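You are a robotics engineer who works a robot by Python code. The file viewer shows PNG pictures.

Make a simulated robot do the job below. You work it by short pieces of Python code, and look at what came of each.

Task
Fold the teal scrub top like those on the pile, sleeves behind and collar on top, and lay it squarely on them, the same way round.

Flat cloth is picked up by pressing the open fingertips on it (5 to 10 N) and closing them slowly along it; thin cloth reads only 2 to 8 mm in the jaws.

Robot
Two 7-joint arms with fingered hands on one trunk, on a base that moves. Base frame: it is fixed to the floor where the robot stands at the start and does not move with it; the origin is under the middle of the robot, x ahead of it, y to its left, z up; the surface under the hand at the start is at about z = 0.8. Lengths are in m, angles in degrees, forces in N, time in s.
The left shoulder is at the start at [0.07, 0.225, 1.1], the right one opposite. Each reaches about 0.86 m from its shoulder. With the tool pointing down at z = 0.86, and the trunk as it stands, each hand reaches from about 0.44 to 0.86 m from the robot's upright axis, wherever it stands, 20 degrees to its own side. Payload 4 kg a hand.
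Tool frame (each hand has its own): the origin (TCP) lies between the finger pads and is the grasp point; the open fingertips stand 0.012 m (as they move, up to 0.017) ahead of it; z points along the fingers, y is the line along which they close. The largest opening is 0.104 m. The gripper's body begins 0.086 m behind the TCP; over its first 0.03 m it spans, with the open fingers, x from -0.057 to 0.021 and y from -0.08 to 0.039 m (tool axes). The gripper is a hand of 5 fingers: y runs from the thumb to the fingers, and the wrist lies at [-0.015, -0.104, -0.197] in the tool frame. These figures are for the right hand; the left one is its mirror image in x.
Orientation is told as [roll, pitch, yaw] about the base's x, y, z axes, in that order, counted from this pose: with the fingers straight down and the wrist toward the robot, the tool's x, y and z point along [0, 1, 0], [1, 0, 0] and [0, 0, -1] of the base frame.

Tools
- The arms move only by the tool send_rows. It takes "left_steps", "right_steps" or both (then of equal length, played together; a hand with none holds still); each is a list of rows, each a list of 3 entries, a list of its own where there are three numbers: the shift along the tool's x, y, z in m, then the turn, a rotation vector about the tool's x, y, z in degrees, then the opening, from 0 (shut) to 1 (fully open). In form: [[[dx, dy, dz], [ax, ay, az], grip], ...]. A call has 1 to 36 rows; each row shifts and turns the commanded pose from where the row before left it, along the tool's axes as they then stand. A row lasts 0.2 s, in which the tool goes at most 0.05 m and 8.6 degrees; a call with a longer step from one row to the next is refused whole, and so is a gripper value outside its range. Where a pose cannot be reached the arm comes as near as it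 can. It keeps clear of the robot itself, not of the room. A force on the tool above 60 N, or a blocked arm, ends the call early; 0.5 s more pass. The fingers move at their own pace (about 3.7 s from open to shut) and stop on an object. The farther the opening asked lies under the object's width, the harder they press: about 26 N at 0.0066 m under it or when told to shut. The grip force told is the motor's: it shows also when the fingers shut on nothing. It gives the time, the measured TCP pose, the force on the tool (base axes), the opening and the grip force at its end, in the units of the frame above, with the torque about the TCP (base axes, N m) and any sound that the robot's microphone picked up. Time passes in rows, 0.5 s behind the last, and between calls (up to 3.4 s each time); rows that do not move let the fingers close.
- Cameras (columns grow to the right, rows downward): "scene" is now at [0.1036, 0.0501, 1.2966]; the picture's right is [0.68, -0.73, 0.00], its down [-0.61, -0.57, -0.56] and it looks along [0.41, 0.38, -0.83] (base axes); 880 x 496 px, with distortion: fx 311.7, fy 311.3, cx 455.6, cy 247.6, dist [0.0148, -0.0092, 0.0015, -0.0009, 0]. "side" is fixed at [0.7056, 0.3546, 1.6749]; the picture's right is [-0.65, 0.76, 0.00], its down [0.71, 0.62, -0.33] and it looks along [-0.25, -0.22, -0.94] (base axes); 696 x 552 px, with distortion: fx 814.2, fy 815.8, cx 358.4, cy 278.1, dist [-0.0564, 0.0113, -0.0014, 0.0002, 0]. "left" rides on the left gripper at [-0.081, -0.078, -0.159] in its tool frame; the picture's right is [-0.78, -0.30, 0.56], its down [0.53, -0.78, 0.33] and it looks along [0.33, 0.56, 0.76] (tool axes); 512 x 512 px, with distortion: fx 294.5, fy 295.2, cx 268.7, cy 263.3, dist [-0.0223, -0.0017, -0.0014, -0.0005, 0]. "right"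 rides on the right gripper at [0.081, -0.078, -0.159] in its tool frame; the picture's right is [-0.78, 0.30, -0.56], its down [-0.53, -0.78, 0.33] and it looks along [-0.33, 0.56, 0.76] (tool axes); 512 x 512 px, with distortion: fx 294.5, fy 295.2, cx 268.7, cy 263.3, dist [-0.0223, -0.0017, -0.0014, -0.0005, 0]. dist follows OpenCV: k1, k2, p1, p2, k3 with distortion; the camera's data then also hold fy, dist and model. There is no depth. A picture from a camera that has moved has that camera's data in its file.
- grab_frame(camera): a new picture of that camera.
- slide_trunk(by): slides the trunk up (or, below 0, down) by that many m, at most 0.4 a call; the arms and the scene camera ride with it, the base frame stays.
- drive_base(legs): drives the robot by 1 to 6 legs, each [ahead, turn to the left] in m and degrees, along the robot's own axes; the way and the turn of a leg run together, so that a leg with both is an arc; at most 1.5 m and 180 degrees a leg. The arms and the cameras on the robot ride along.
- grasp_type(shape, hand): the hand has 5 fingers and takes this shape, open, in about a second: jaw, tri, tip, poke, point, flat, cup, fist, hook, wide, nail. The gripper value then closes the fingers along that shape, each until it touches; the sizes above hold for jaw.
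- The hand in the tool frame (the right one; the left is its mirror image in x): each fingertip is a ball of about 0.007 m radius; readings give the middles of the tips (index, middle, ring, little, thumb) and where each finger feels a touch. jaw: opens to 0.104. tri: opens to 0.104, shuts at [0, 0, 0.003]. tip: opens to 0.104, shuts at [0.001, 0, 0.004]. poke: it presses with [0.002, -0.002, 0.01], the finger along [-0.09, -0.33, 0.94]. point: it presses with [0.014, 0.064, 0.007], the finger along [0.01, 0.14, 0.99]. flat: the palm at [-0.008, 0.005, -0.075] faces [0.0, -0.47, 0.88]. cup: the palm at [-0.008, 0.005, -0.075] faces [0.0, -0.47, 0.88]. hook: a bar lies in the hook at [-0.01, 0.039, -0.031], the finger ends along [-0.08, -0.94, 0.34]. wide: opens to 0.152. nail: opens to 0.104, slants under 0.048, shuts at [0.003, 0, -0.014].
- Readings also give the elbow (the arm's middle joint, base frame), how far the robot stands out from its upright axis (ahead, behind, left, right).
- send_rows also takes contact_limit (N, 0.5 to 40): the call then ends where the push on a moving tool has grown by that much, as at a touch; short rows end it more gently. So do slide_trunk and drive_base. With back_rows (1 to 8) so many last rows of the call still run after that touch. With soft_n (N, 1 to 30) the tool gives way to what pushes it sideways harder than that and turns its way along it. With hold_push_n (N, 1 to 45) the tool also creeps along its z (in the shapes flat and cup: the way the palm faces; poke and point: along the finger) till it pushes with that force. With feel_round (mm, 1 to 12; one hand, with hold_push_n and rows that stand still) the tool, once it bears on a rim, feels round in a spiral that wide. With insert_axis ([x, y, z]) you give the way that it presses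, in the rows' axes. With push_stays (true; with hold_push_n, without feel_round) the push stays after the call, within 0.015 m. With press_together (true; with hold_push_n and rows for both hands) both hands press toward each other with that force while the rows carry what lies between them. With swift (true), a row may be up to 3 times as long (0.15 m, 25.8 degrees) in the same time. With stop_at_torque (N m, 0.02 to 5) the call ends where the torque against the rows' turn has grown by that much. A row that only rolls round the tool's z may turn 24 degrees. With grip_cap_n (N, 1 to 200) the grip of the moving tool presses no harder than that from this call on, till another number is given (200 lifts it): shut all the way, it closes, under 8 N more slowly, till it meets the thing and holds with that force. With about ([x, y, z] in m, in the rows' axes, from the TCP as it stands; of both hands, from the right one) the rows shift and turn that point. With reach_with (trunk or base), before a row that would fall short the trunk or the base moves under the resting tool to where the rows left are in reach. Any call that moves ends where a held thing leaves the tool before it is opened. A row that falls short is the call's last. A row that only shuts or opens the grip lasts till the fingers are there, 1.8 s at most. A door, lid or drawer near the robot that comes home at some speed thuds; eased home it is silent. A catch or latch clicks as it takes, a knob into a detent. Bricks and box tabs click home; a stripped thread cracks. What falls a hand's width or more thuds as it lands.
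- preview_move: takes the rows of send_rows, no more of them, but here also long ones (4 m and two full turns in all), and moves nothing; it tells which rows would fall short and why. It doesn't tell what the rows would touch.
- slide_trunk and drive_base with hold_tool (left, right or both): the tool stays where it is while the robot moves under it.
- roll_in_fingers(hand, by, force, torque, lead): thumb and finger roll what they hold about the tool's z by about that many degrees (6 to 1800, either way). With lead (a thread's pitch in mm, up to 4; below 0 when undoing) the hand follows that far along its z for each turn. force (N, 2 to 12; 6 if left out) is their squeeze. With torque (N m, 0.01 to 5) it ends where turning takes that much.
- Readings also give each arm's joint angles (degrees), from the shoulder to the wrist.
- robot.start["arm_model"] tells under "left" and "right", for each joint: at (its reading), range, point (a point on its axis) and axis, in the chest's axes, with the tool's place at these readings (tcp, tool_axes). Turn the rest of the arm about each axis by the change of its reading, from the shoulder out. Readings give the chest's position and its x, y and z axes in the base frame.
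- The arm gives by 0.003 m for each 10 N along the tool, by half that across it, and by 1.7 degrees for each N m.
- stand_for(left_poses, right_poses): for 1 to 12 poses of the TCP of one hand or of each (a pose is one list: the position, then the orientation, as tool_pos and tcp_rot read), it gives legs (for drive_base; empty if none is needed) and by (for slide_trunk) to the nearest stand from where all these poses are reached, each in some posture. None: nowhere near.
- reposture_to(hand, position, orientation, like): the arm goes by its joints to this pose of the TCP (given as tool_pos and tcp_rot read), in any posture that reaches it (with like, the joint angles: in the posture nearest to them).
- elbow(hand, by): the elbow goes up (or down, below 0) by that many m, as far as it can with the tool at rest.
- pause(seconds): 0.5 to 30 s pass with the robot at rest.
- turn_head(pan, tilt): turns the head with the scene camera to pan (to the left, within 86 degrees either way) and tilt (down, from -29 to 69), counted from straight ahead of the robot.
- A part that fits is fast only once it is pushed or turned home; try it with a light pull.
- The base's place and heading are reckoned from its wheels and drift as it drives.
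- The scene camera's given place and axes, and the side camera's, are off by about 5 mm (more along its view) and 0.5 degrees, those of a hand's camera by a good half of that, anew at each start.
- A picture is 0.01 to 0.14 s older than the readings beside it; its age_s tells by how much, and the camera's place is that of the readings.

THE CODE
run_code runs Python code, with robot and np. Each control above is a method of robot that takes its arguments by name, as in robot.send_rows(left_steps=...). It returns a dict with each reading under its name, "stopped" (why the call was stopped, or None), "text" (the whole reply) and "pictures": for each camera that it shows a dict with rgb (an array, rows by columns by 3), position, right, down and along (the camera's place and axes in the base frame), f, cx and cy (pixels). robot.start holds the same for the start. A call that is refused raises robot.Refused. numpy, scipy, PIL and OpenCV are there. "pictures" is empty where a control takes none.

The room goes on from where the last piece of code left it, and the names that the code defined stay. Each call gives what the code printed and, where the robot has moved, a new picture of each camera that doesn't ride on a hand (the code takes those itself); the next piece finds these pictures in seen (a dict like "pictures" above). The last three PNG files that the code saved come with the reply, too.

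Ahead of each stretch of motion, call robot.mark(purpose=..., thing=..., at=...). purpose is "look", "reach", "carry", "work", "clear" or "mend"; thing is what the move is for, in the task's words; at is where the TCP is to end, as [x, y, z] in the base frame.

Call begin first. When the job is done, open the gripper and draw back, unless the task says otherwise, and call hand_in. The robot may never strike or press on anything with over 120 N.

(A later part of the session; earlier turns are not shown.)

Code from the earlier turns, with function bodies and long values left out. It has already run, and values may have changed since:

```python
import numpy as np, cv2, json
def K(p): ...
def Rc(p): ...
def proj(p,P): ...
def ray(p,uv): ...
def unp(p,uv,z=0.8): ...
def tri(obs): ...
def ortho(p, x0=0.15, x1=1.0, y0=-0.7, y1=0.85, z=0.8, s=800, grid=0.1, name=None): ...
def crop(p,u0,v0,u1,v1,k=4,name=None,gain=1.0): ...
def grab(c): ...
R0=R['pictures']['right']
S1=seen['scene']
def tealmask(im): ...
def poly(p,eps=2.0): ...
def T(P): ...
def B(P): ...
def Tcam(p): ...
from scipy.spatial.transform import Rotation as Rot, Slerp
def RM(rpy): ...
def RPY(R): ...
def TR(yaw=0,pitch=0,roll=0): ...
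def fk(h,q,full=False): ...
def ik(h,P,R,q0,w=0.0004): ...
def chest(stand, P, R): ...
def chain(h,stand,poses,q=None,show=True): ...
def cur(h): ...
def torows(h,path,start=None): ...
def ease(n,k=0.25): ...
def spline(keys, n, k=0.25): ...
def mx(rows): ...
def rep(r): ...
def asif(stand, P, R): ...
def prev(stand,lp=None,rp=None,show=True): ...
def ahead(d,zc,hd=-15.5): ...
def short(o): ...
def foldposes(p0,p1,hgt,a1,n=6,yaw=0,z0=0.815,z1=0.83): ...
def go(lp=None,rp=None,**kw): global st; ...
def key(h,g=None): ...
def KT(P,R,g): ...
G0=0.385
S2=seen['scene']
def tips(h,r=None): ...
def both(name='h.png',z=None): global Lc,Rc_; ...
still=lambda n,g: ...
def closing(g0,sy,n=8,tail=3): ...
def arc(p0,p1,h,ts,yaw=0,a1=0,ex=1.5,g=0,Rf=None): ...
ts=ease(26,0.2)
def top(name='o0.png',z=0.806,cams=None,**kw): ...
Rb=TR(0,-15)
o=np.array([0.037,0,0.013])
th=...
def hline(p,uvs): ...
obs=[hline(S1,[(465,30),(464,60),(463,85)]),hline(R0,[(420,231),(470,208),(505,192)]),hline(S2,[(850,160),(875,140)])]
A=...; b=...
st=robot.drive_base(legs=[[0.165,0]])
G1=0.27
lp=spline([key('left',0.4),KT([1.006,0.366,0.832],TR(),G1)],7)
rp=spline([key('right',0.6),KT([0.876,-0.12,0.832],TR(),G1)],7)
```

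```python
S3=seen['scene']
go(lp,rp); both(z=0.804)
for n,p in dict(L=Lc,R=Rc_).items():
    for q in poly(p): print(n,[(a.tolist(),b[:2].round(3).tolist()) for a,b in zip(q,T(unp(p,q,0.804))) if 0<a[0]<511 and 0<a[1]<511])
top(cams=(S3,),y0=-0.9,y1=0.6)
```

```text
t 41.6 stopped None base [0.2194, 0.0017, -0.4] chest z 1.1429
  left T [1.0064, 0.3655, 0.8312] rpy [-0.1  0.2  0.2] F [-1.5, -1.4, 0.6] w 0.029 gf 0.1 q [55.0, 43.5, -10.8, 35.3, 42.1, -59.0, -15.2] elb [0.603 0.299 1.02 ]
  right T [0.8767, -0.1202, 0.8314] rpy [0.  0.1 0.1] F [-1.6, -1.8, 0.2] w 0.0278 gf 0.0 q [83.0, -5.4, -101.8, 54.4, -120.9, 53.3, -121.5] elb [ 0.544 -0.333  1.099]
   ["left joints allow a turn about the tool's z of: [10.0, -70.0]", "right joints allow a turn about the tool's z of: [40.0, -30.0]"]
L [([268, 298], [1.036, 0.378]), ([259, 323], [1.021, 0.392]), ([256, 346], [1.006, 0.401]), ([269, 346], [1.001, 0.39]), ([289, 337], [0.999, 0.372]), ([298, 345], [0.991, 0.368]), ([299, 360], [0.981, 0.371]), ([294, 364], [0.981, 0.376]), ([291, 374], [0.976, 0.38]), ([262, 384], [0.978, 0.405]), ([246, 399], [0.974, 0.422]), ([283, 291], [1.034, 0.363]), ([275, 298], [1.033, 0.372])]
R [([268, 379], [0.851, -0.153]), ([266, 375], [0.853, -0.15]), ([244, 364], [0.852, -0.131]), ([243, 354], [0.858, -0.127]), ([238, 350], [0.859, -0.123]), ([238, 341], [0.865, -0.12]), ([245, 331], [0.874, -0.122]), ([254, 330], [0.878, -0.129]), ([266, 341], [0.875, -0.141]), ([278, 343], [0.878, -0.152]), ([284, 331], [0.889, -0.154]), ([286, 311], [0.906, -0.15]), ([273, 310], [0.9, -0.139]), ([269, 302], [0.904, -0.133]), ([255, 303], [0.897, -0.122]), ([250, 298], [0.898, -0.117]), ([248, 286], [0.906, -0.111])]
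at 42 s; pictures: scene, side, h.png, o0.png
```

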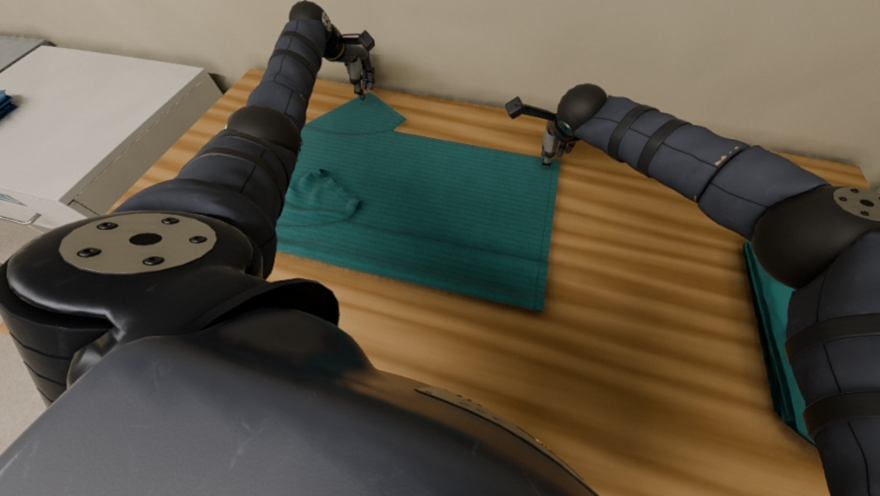

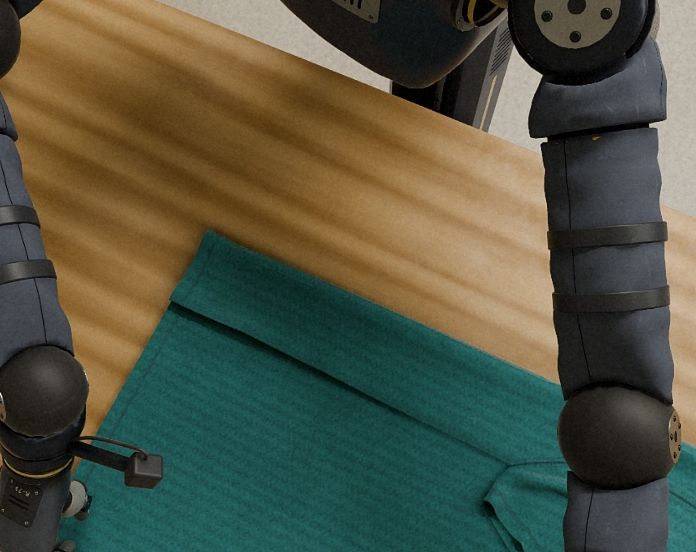

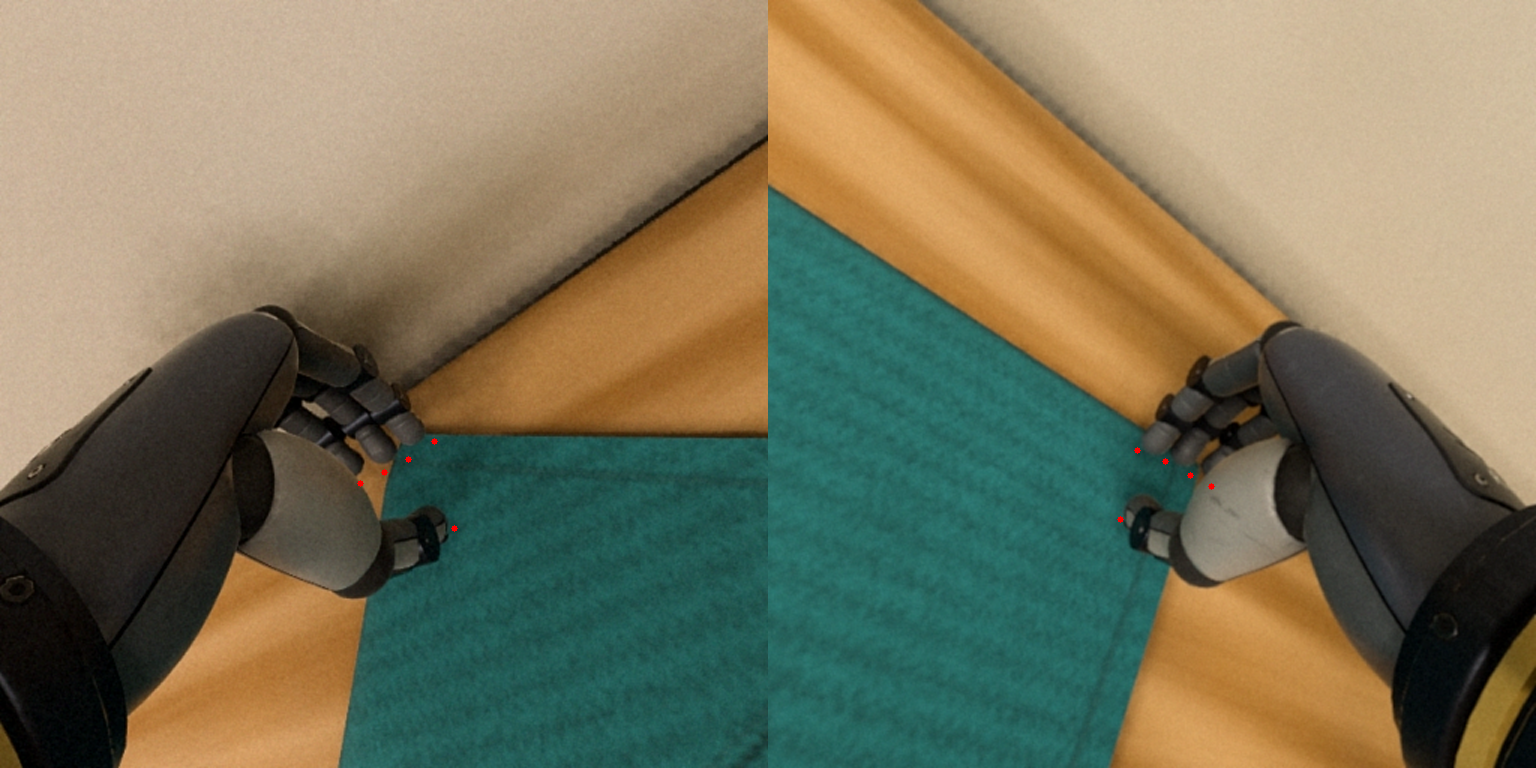

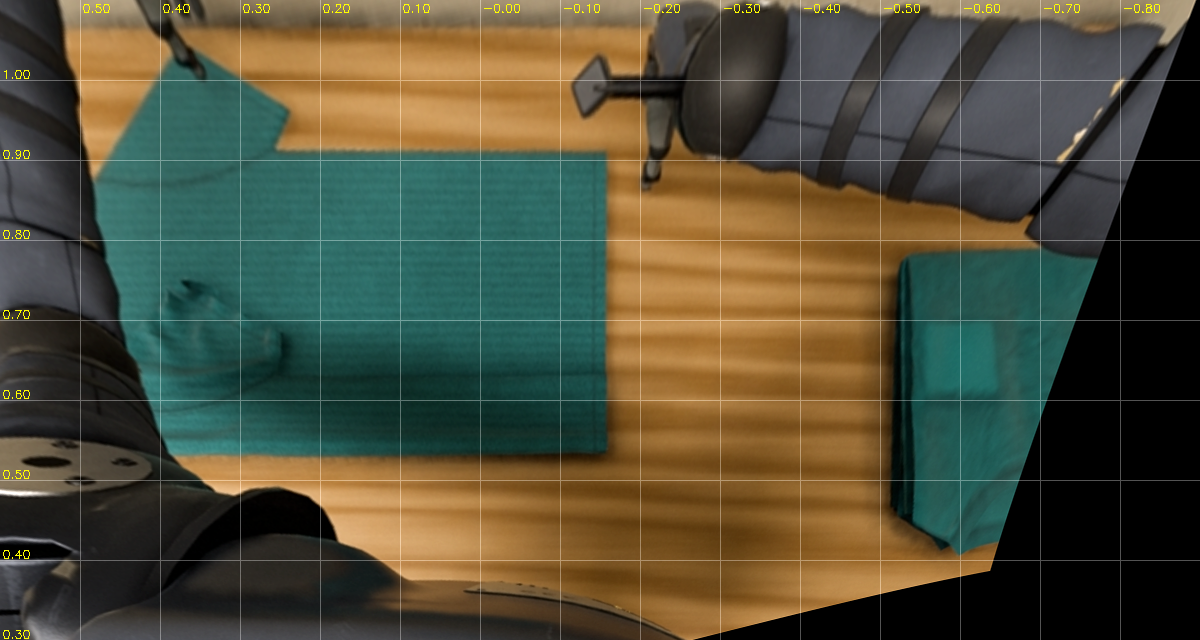

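```python
lp=spline([key('left',G1),KT([1.006,0.366,0.817],TR(),G1)],2); rp=spline([key('right',G1),KT([0.882,-0.12,0.817],TR(),G1)],2)
st=robot.send_rows(left_steps=torows('left',lp),right_steps=torows('right',rp))
st=robot.send_rows(left_steps=still(5,G1),right_steps=still(5,G1),hold_push_n=7); rep(st)
tb=[T(tips(h))[4] for h in('left','right')]; print(tb)
def closing(g0,sy,n=7,tail=3):
    rows=[[[0,sy/n if i<n else 0,0],[0,0,0],g0*(1-i/n)] for i in range(n+1)]
    return rows+still(tail,0)
robot.mark(purpose='work',thing='pinch up the far side of the teal scrub top',at=B([0.99,0.366,0.813]).tolist())
if min(st['left_force'][2],st['right_force'][2])>4:
    st=robot.send_rows(left_steps=closing(G1,-0.016),right_steps=closing(G1,-0.016),hold_push_n=7); rep(st)
both()
```

```text
t 44.0 stopped None base [0.2194, 0.0017, -0.4] chest z 1.1431
  left T [1.0064, 0.3664, 0.8136] rpy [ 0.1 -0.6 -0.2] F [-0.8, -0.7, 5.6] w 0.0258 gf 0.0 q [54.3, 42.6, -10.3, 32.5, 42.9, -55.5, -17.7] elb [0.603 0.295 1.016]
  right T [0.8816, -0.1204, 0.8133] rpy [ 0.1 -0.1  0.1] F [0.3, -2.3, 6.2] w 0.0273 gf 0.1 q [79.0, -6.8, -98.6, 50.0, -124.4, 52.4, -124.3] elb [ 0.541 -0.324  1.078]
   ['left_mean force: [-0.59, -0.57, 3.77]', 'right_mean force: [-0.19, -2.4, 3.38]', "left joints allow a turn about the tool's z of: [10.0, -60.0]", "right joints allow a turn about the tool's z of: [30.0, -30.0]"]
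[array([0.984, 0.366, 0.81 ]), array([ 0.861, -0.12 ,  0.811])]
t 46.7 stopped None base [0.2194, 0.0017, -0.4] chest z 1.1431
  left T [0.9906, 0.3654, 0.8127] rpy [ 0.  -0.9 -0.2] F [-1.0, -1.8, 8.4] w 0.0038 gf 26.0 q [47.1, 44.8, -8.4, 42.4, 44.0, -57.9, -13.4] elb [0.582 0.311 0.997]
  right T [0.8656, -0.1206, 0.8128] rpy [ 0.2 -0.4  0.1] F [3.0, -0.4, 6.7] w 0.0064 gf 25.8 q [79.5, -3.9, -99.6, 57.0, -127.0, 54.0, -119.3] elb [ 0.54  -0.341  1.08 ]
   ['left_mean force: [1.2, 0.28, 7.61]', 'right_mean force: [2.96, -0.81, 7.49]', "left joints allow a turn about the tool's z of: [20.0, -70.0]", "right joints allow a turn about the tool's z of: [40.0, -30.0]"]
at 47 s; pictures: scene, side, h.png
```

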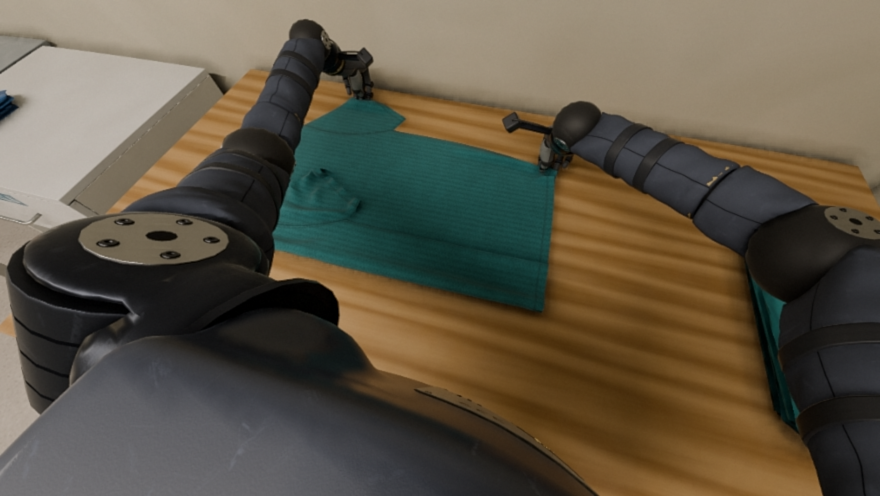

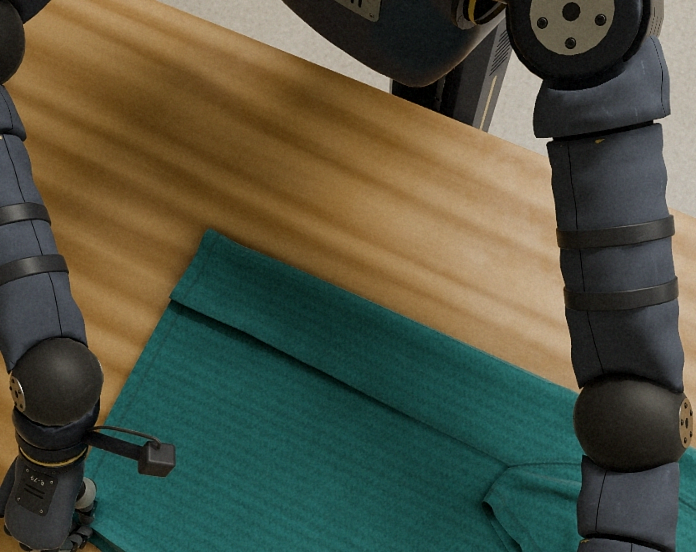

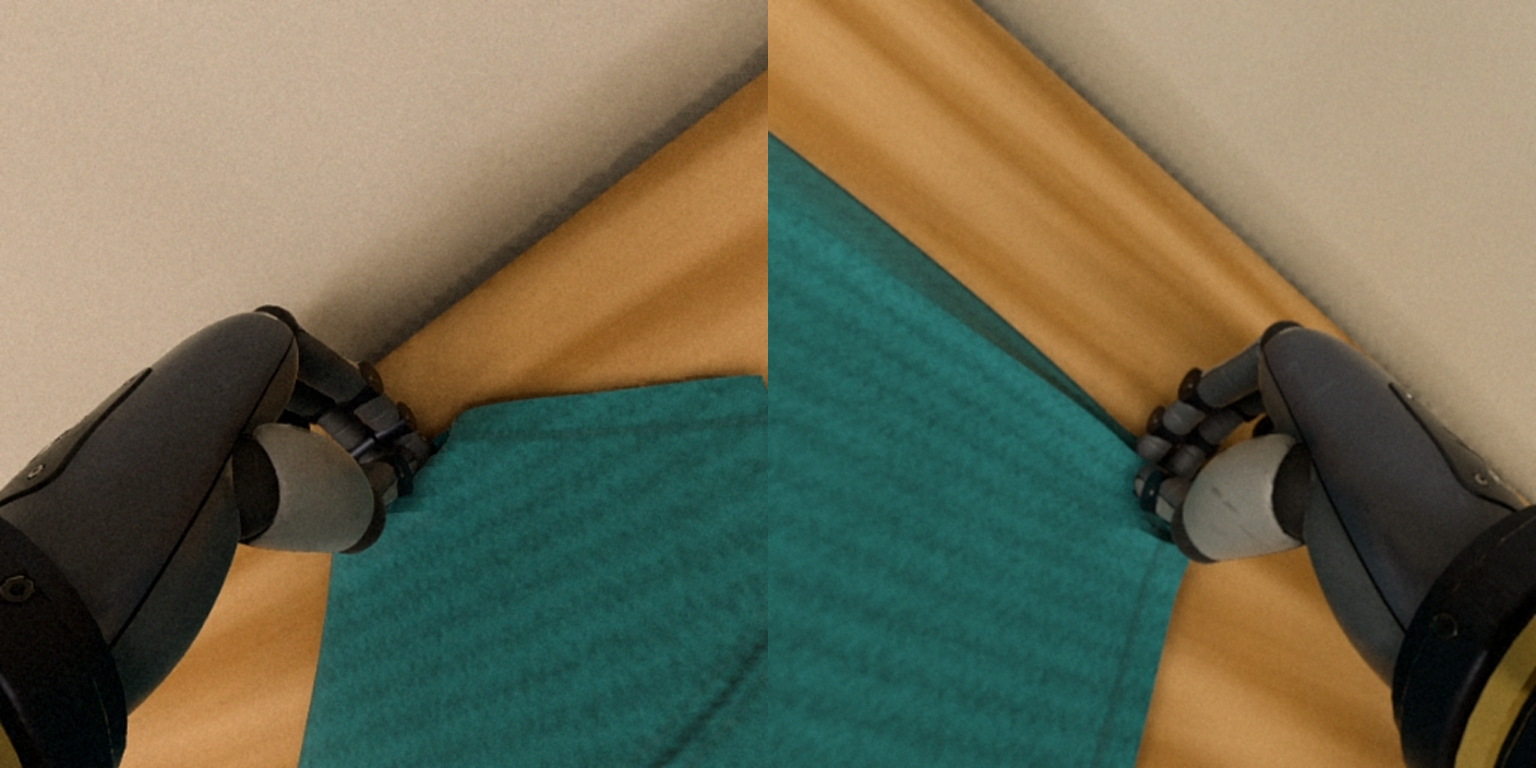

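```python
BL=([0.9906,0.3654,0.8127],[0.622,0.3654,0.836],0.160); BR=([0.8656,-0.1206,0.8128],[0.743,-0.1206,0.828],0.052)
robot.mark(purpose='work',thing='fold the far side and sleeve of the teal scrub top over its back',at=B(BL[1]).tolist())
lpB=arc(*BL,ts,a1=-30); rpB=arc(*BR,ts,a1=-30)
print(short(robot.preview_move(left_steps=torows('left',lpB),right_steps=torows('right',rpB))))
go(lpB[:16],rpB[:16]); both()
```

```text
['every row is in reach']
t 48.1 stopped stopped in row 1 (left hand): the held thing left the tool; the commanded pose is now the measured one base [0.2194, 0.0017, -0.4] chest z 1.1427
  left T [0.9885, 0.3668, 0.814] rpy [ 0.1 -0.2 -0.2] F [-1.2, -1.2, 1.4] w 0.0 gf 25.9 q [46.9, 45.2, -8.5, 43.4, 43.8, -59.1, -12.8] elb [0.581 0.312 0.997]
  right T [0.8655, -0.1203, 0.8135] rpy [ 0.1 -0.3  0.1] F [0.9, -1.6, 1.8] w 0.0052 gf 26.2 q [79.1, -3.5, -98.4, 57.8, -127.9, 54.8, -119.5] elb [ 0.539 -0.343  1.078]
   ["left joints allow a turn about the tool's z of: [20.0, -80.0]", "right joints allow a turn about the tool's z of: [40.0, -30.0]"]
at 48 s; pictures: scene, side, h.png
```

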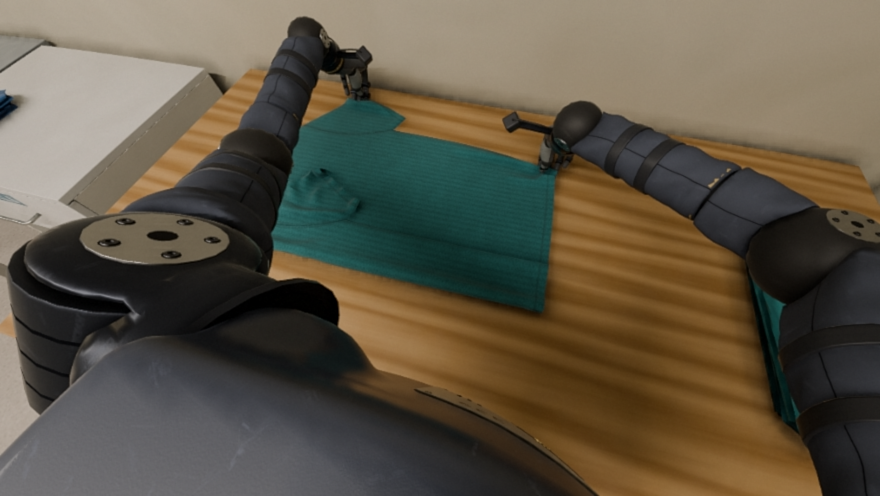

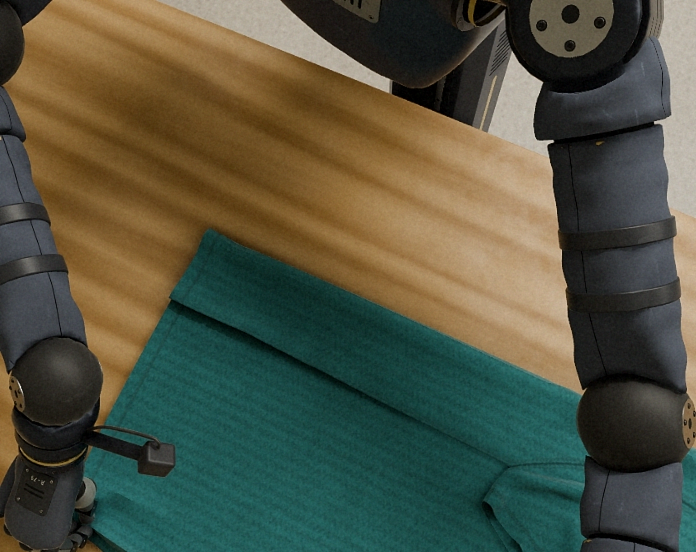

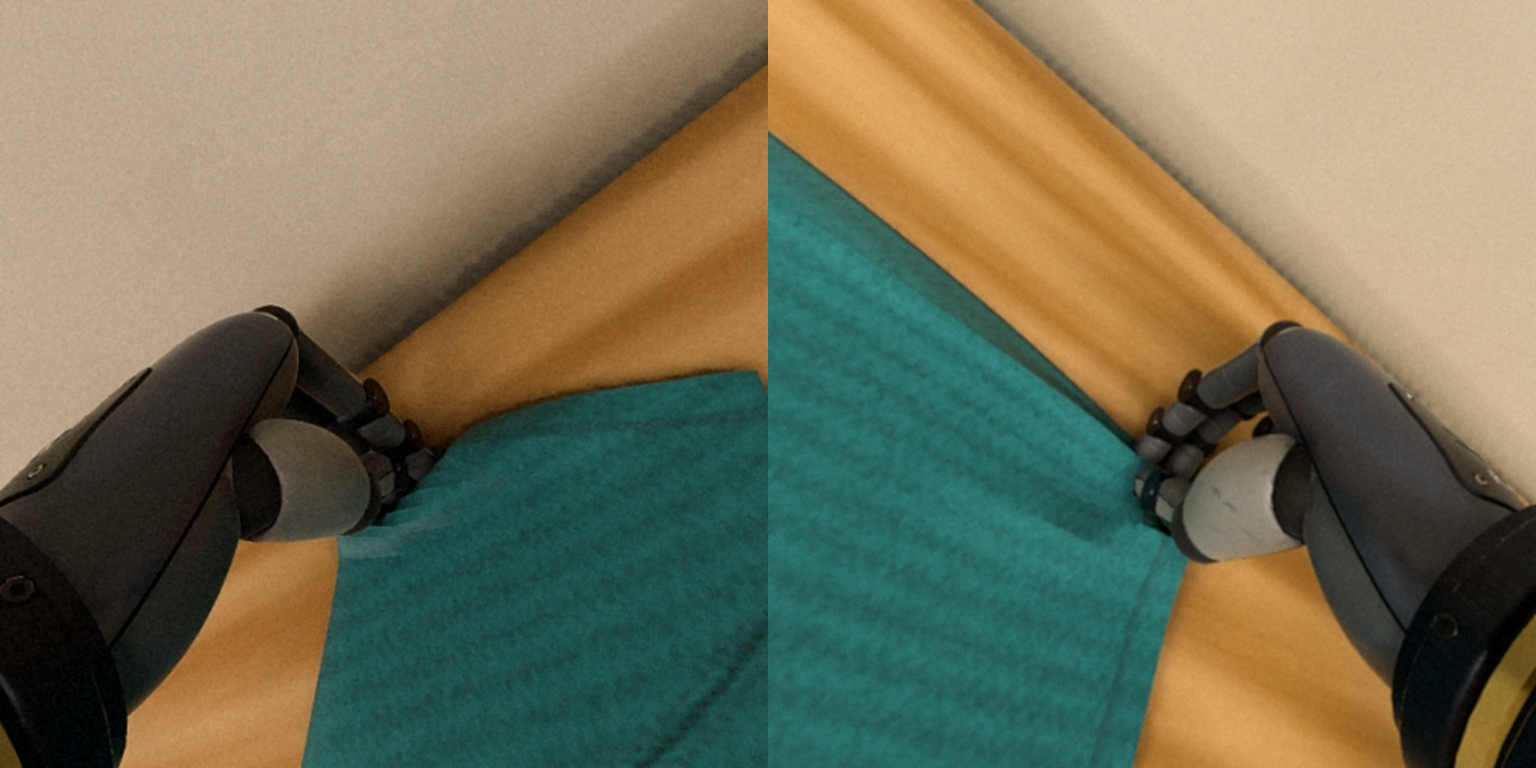

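```python
go(lpB[1:5],rpB[1:5]); both(); print(st['left_fingertips'])
```

```text
t 52.3 stopped None base [0.2195, 0.0017, -0.4] chest z 1.1425
  left T [0.9383, 0.3651, 0.8788] rpy [-0.2 -4.2 -0.2] F [-2.0, 0.6, -1.0] w 0.0 gf 3.2 q [29.3, 54.2, 0.5, 71.9, 47.9, -67.0, -0.1] elb [0.521 0.366 0.984]
  right T [0.8481, -0.1204, 0.8347] rpy [ 0.2 -3.9  0. ] F [-0.3, -0.2, 0.5] w 0.0052 gf 25.7 q [80.1, 1.3, -97.4, 69.6, -134.8, 58.6, -111.9] elb [ 0.534 -0.37   1.083]
   ["left joints allow a turn about the tool's z of: [60.0, -120.0]", "right joints allow a turn about the tool's z of: [50.0, -40.0]"]
[[-0.0089, 0.0042, 0.0046], [0.0124, 0.0015, 0.0042], [0.0267, 0.0039, -0.0006], [0.0419, 0.0048, -0.0126], [0.0018, 0.0019, -0.0019]]
at 52 s; pictures: scene, side, h.png
```

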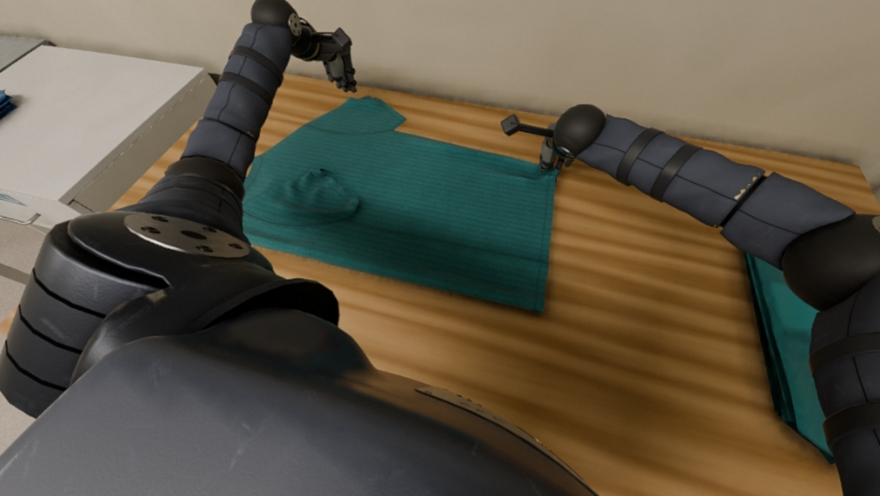

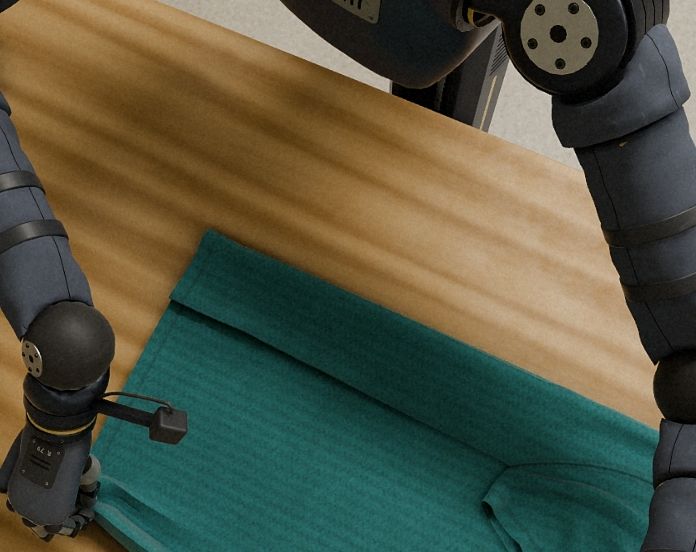

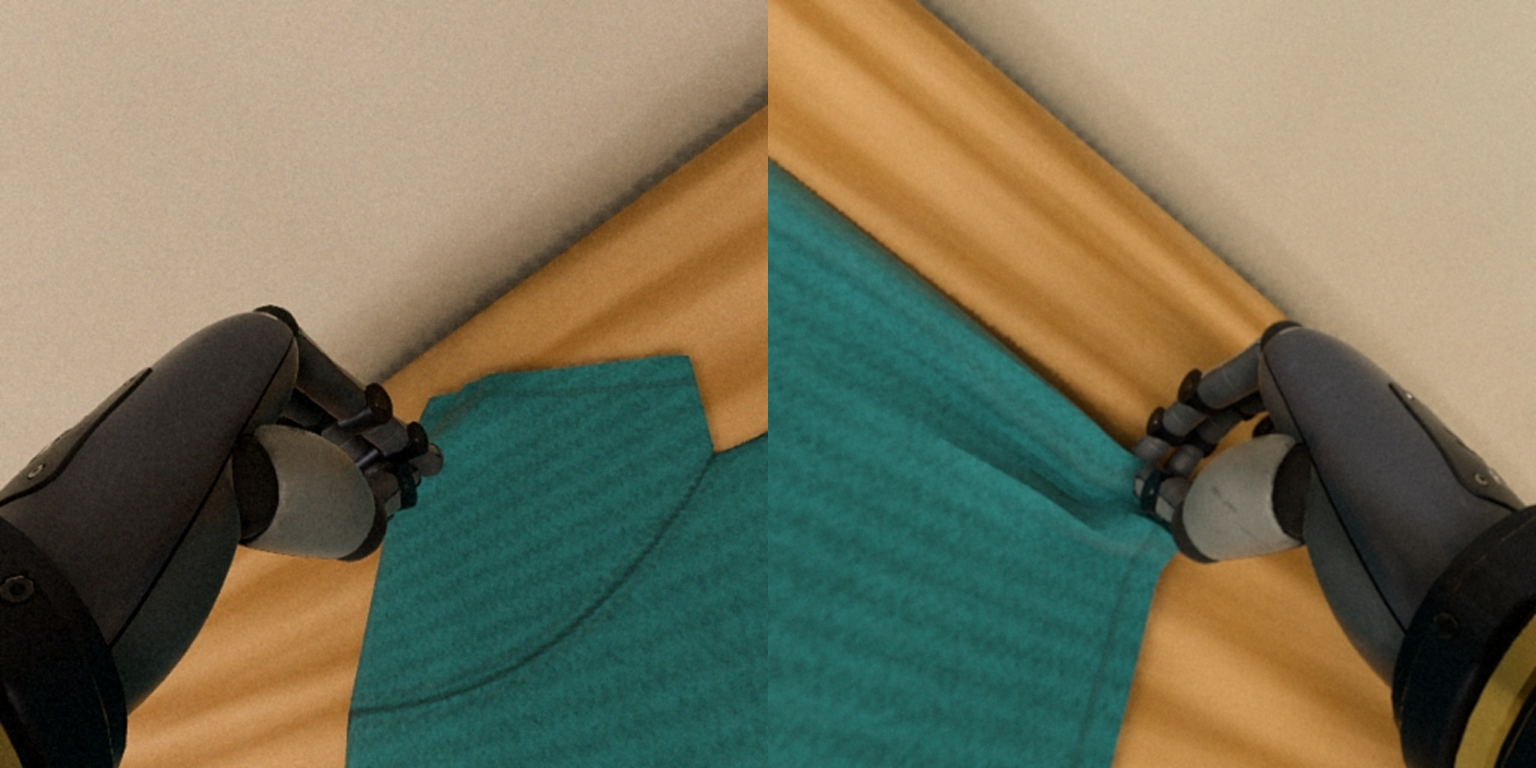

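```python
print(T(unp(Lc,np.array([(428,398),(470,383),(490,375),(688,355),(714,453),(380,545),(350,710)])/1.5,0.806)))
crop(Lc,230,200,480,400,k=5,name='c1.png',gain=1.6)
S=grab('scene'); crop(S,230,70,430,250,k=5,name='c2.png',gain=1.6)
```

```text
[[1.025 0.372 0.806]
 [1.016 0.341 0.806]
 [1.013 0.327 0.806]
 [0.957 0.236 0.806]
 [0.91  0.255 0.806]
 [0.949 0.437 0.806]
 [0.872 0.482 0.806]]
at 52 s; pictures: c1.png, c2.png
```

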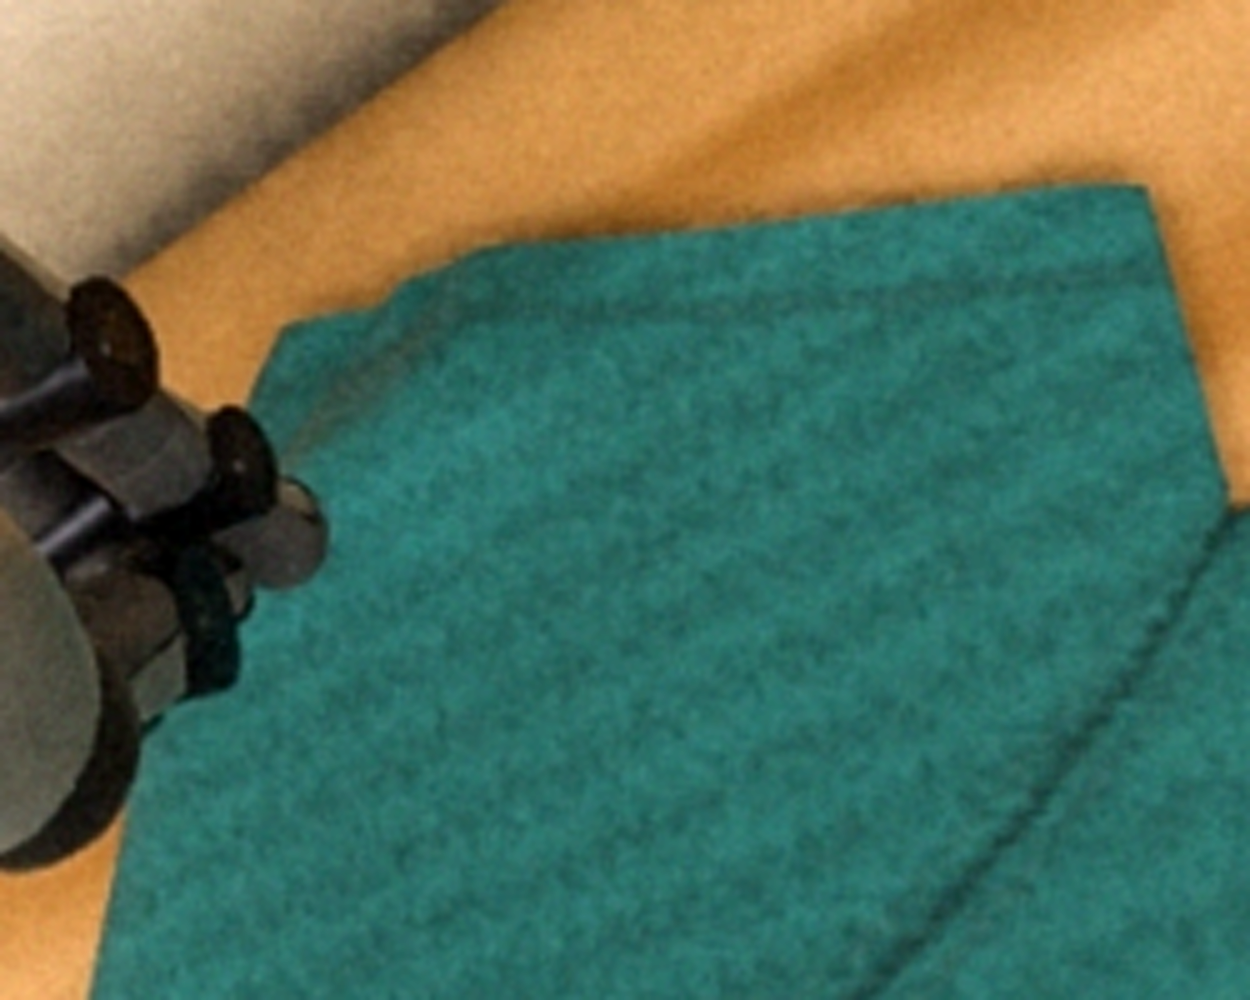

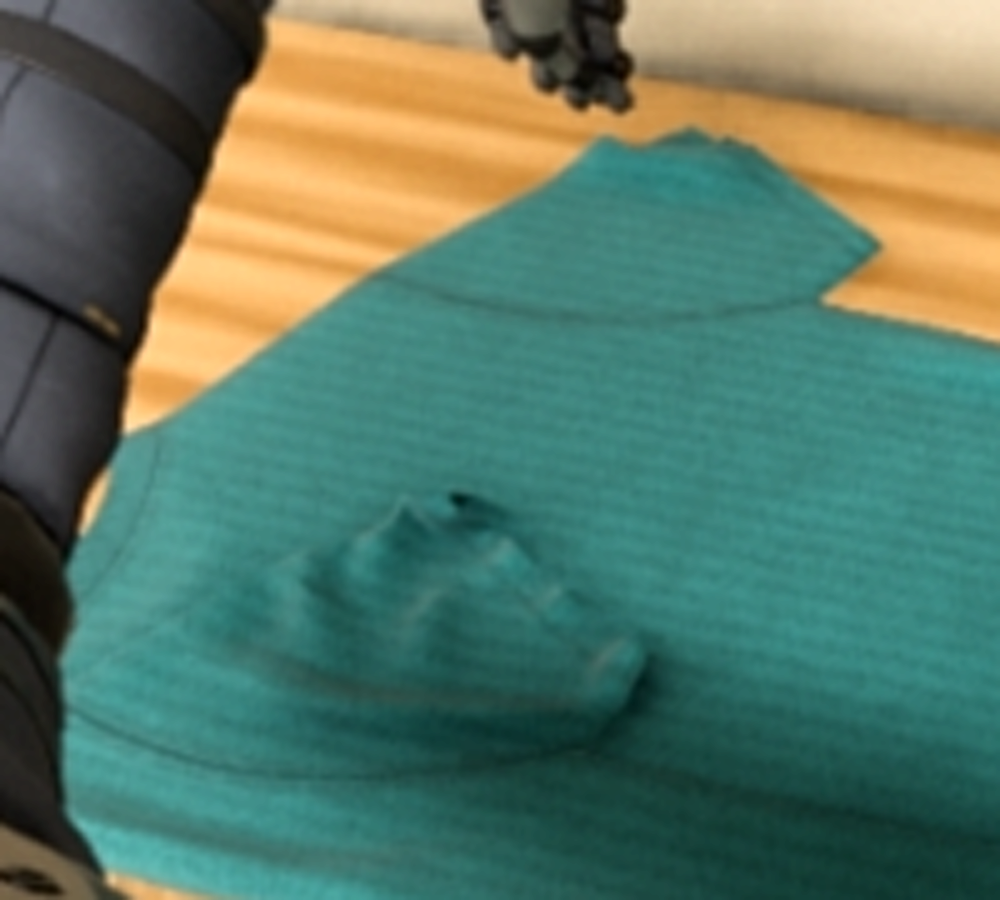

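```python
robot.mark(purpose='mend',thing='pinch the far sleeve of the teal scrub top again',at=B([0.97,0.364,0.813]).tolist())
lp=spline([key('left',0),KT([0.978,0.364,0.85],TR(),G0),KT([0.985,0.364,0.817],TR(),G0)],9)
st=robot.send_rows(left_steps=torows('left',lp))
st=robot.send_rows(left_steps=still(6,G0),hold_push_n=7); rep(st)
print(T(tips('left')))
if st['left_force'][2]>4:
    st=robot.send_rows(left_steps=closing(G0,-0.018,n=8),hold_push_n=7,grip_cap_n=15); rep(st)
print(st['left_fingertips']); both()
```

```text
t 56.2 stopped None base [0.2194, 0.0017, -0.4] chest z 1.1425
  left T [0.9851, 0.3646, 0.8131] rpy [-0.1 -0.4  0. ] F [-0.2, -0.1, 6.1] w 0.0409 gf 0.0 q [45.2, 45.5, -8.0, 45.5, 43.9, -59.2, -11.4] elb [0.576 0.315 0.992]
  right T [0.8474, -0.1207, 0.8351] rpy [ 0.2 -4.   0. ] F [-0.3, 0.0, 0.6] w 0.0052 gf 25.5 q [80.1, 1.3, -97.4, 69.6, -134.8, 58.6, -111.9] elb [ 0.534 -0.37   1.083]
   ['left_mean force: [0.2, 0.03, 4.18]', 'right_mean force: [-0.25, -0.05, 0.47]', "left joints allow a turn about the tool's z of: [20.0, -80.0]"]
[[1.011 0.359 0.809]
 [1.012 0.375 0.81 ]
 [1.012 0.393 0.813]
 [1.015 0.407 0.825]
 [0.957 0.365 0.81 ]]
t 59.1 stopped None base [0.2194, 0.0017, -0.3] chest z 1.1425
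  left T [0.9686, 0.3642, 0.8127] rpy [ 0.1 -0.6  0.1] F [1.4, 1.8, 7.6] w 0.0084 gf 14.5 q [39.1, 47.4, -6.2, 53.2, 44.6, -60.6, -7.7] elb [0.557 0.329 0.98 ]
  right T [0.8473, -0.1208, 0.8352] rpy [ 0.2 -4.   0. ] F [-0.2, -0.2, 0.5] w 0.0052 gf 25.9 q [80.1, 1.3, -97.4, 69.6, -134.8, 58.6, -111.9] elb [ 0.534 -0.37   1.083]
   ['left_mean force: [2.05, 0.98, 7.42]', 'right_mean force: [-0.23, -0.15, 0.48]', "left joints allow a turn about the tool's z of: [30.0, -90.0]"]
[[-0.0062, 0.0107, 0.0044], [0.0105, 0.0089, 0.0029], [0.0268, 0.0059, -0.0006], [0.0432, 0.0083, -0.0121], [-0.001, -0.004, 0.0005]]
at 59 s; pictures: scene, side, h.png
```

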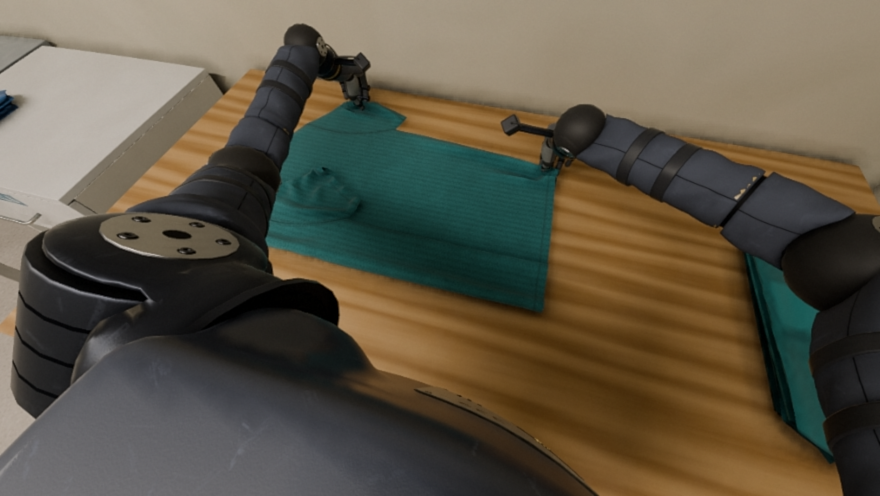

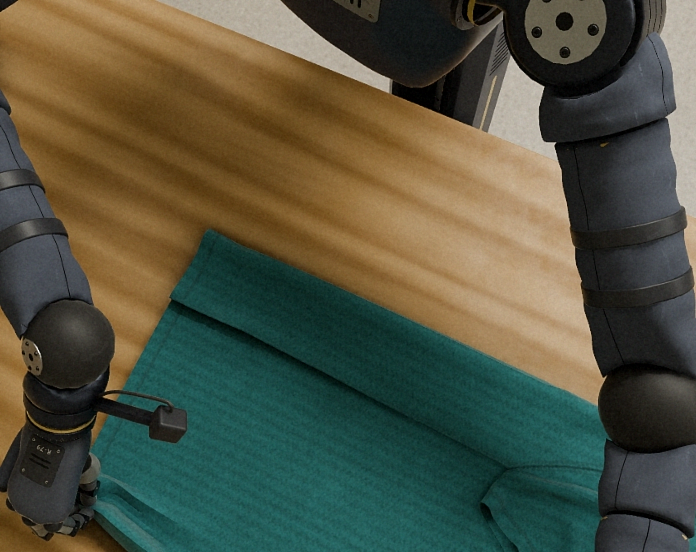

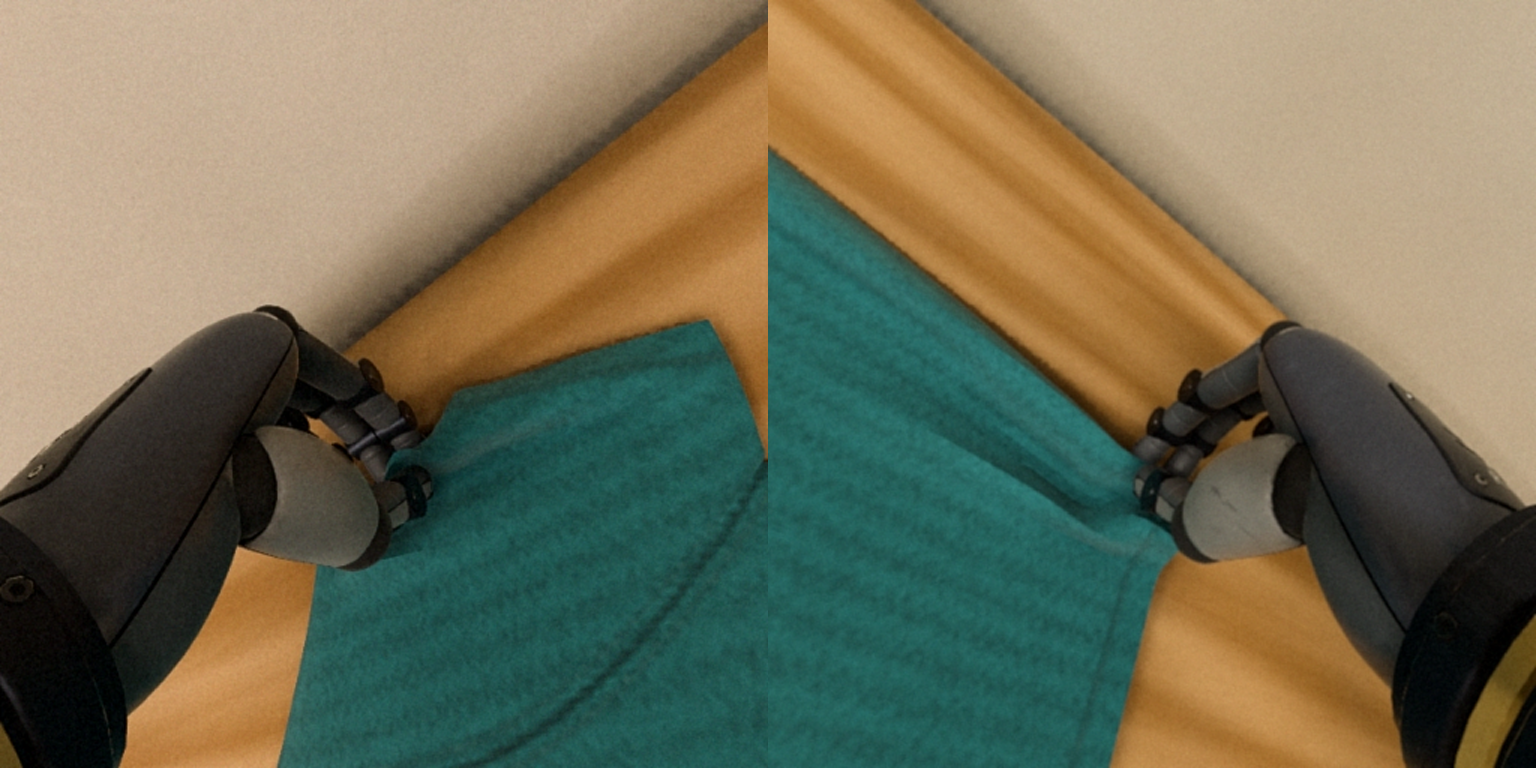

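```python
BL=([0.9686,0.3642,0.8127],[0.648,0.3642,0.836],0.138)
ts=ease(24,0.2)
robot.mark(purpose='work',thing='fold the far side and sleeve of the teal scrub top over its back',at=B(BL[1]).tolist())
lpB=arc(*BL,ts,a1=-30); rpB=arc(*BR,np.maximum(ts,0.14),a1=-30)
print(short(robot.preview_move(left_steps=torows('left',lpB),right_steps=torows('right',rpB))))
go(lpB[:14],rpB[:14]); both()
```

```text
['every row is in reach']
t 62.9 stopped None base [0.2194, 0.0017, -0.4] chest z 1.1425
  left T [0.7772, 0.3636, 0.948] rpy [  0.2 -17.3   0.2] F [-1.0, -0.3, -0.1] w 0.0055 gf 14.8 q [-15.0, 45.7, 47.6, 117.2, 50.2, -73.3, 5.3] elb [0.365 0.389 0.927]
  right T [0.7932, -0.1202, 0.869] rpy [  0.  -18.   -0.1] F [2.0, -3.3, -0.7] w 0.0049 gf 25.9 q [80.9, 9.9, -100.5, 95.7, -156.9, 69.1, -91.2] elb [ 0.519 -0.417  1.087]
   ["left joints allow a turn about the tool's z of: [100.0, -70.0]", "right joints allow a turn about the tool's z of: [100.0, -60.0]"]
at 63 s; pictures: scene, side, h.png
```

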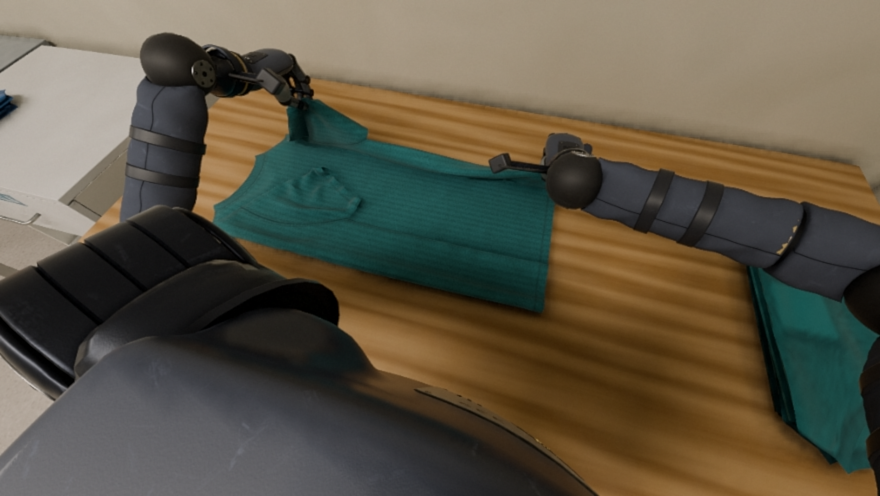

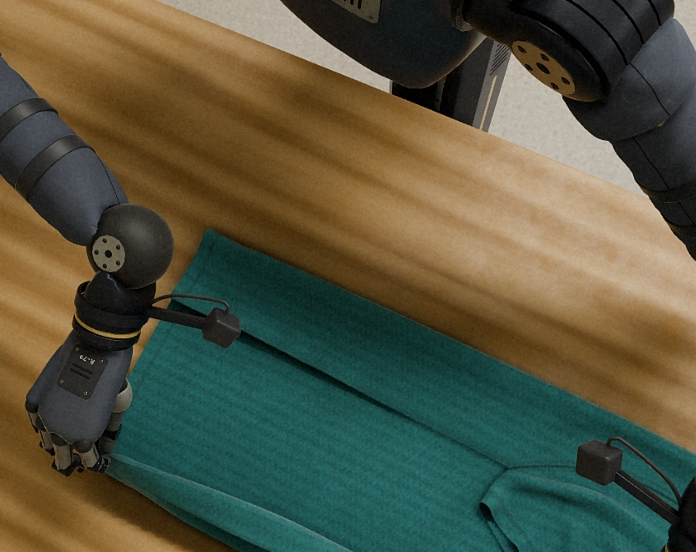

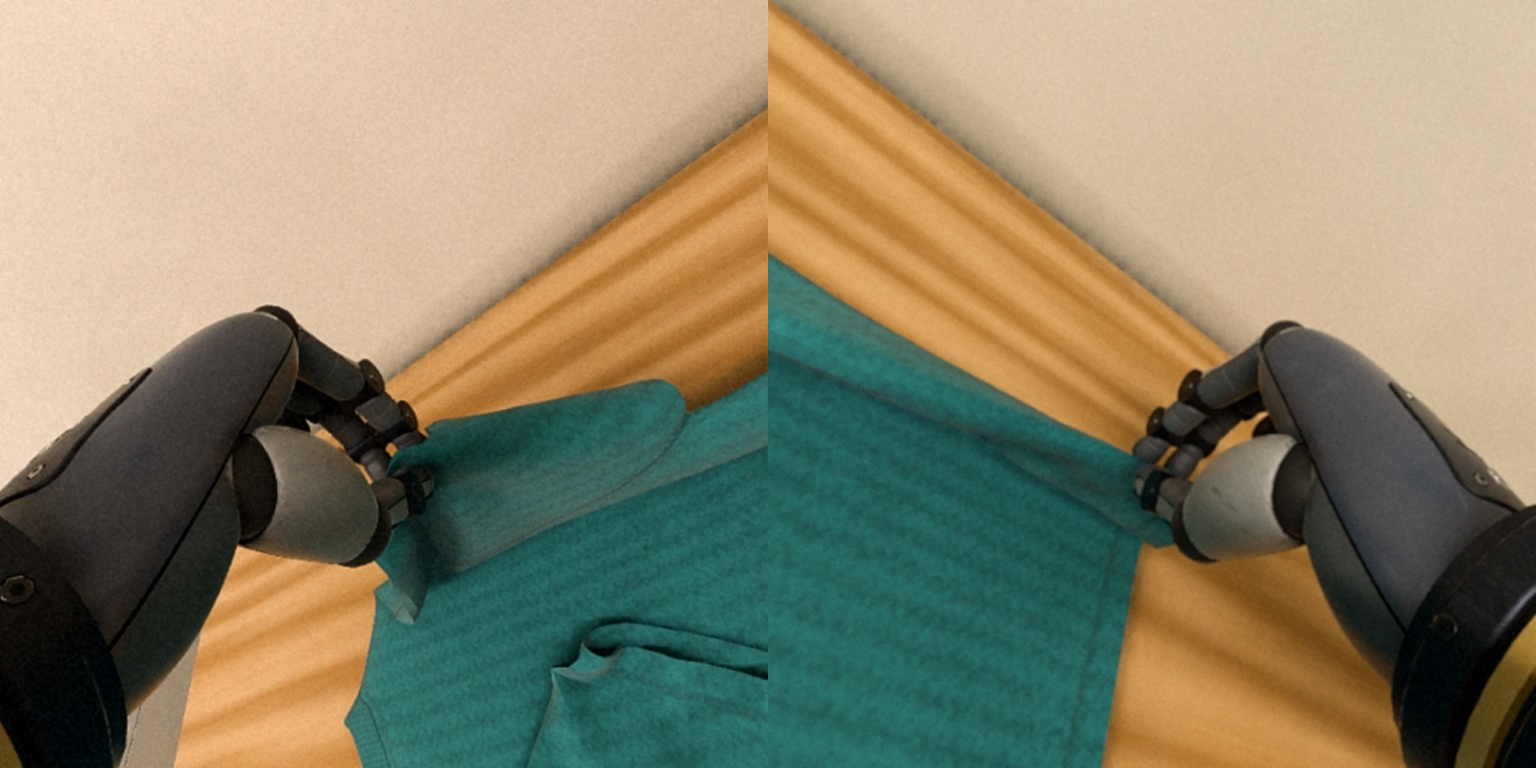

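```python
def here():
    c=T(st['chest position']); return (c[0],c[1],st['robot x, y, heading'][2]-15.5,c[2])
def elbows(h,path):
    q=np.array(st[h+'_joint angles']); s=here(); out=[]
    for P,R,g in path:
        q,e,a=ik(h,*chest(s,T(P),R),q); el=fk(h,q,True)[2][3]
        el=Rot.from_euler('z',s[2],degrees=True).apply(el)+[s[0],s[1],s[3]]; out.append(np.r_[el,e])
    return np.array(out)
E=elbows('left',lpB[14:]); print(E)
if E[:,2].min()>0.88:
    go(lpB[14:],rpB[14:]); both(); S=grab('scene'); D=grab('side'); top()
```

```text
[[0.346 0.377 0.913 0.   ]
 [0.325 0.364 0.901 0.   ]
 [0.303 0.349 0.891 0.   ]
 [0.28  0.333 0.882 0.   ]
 [0.256 0.315 0.876 0.   ]
 [0.233 0.297 0.873 0.   ]
 [0.214 0.28  0.872 0.   ]
 [0.2   0.268 0.873 0.   ]
 [0.19  0.259 0.874 0.   ]
 [0.186 0.255 0.875 0.   ]]
at 63 s; pictures: none, as the robot has not moved
```

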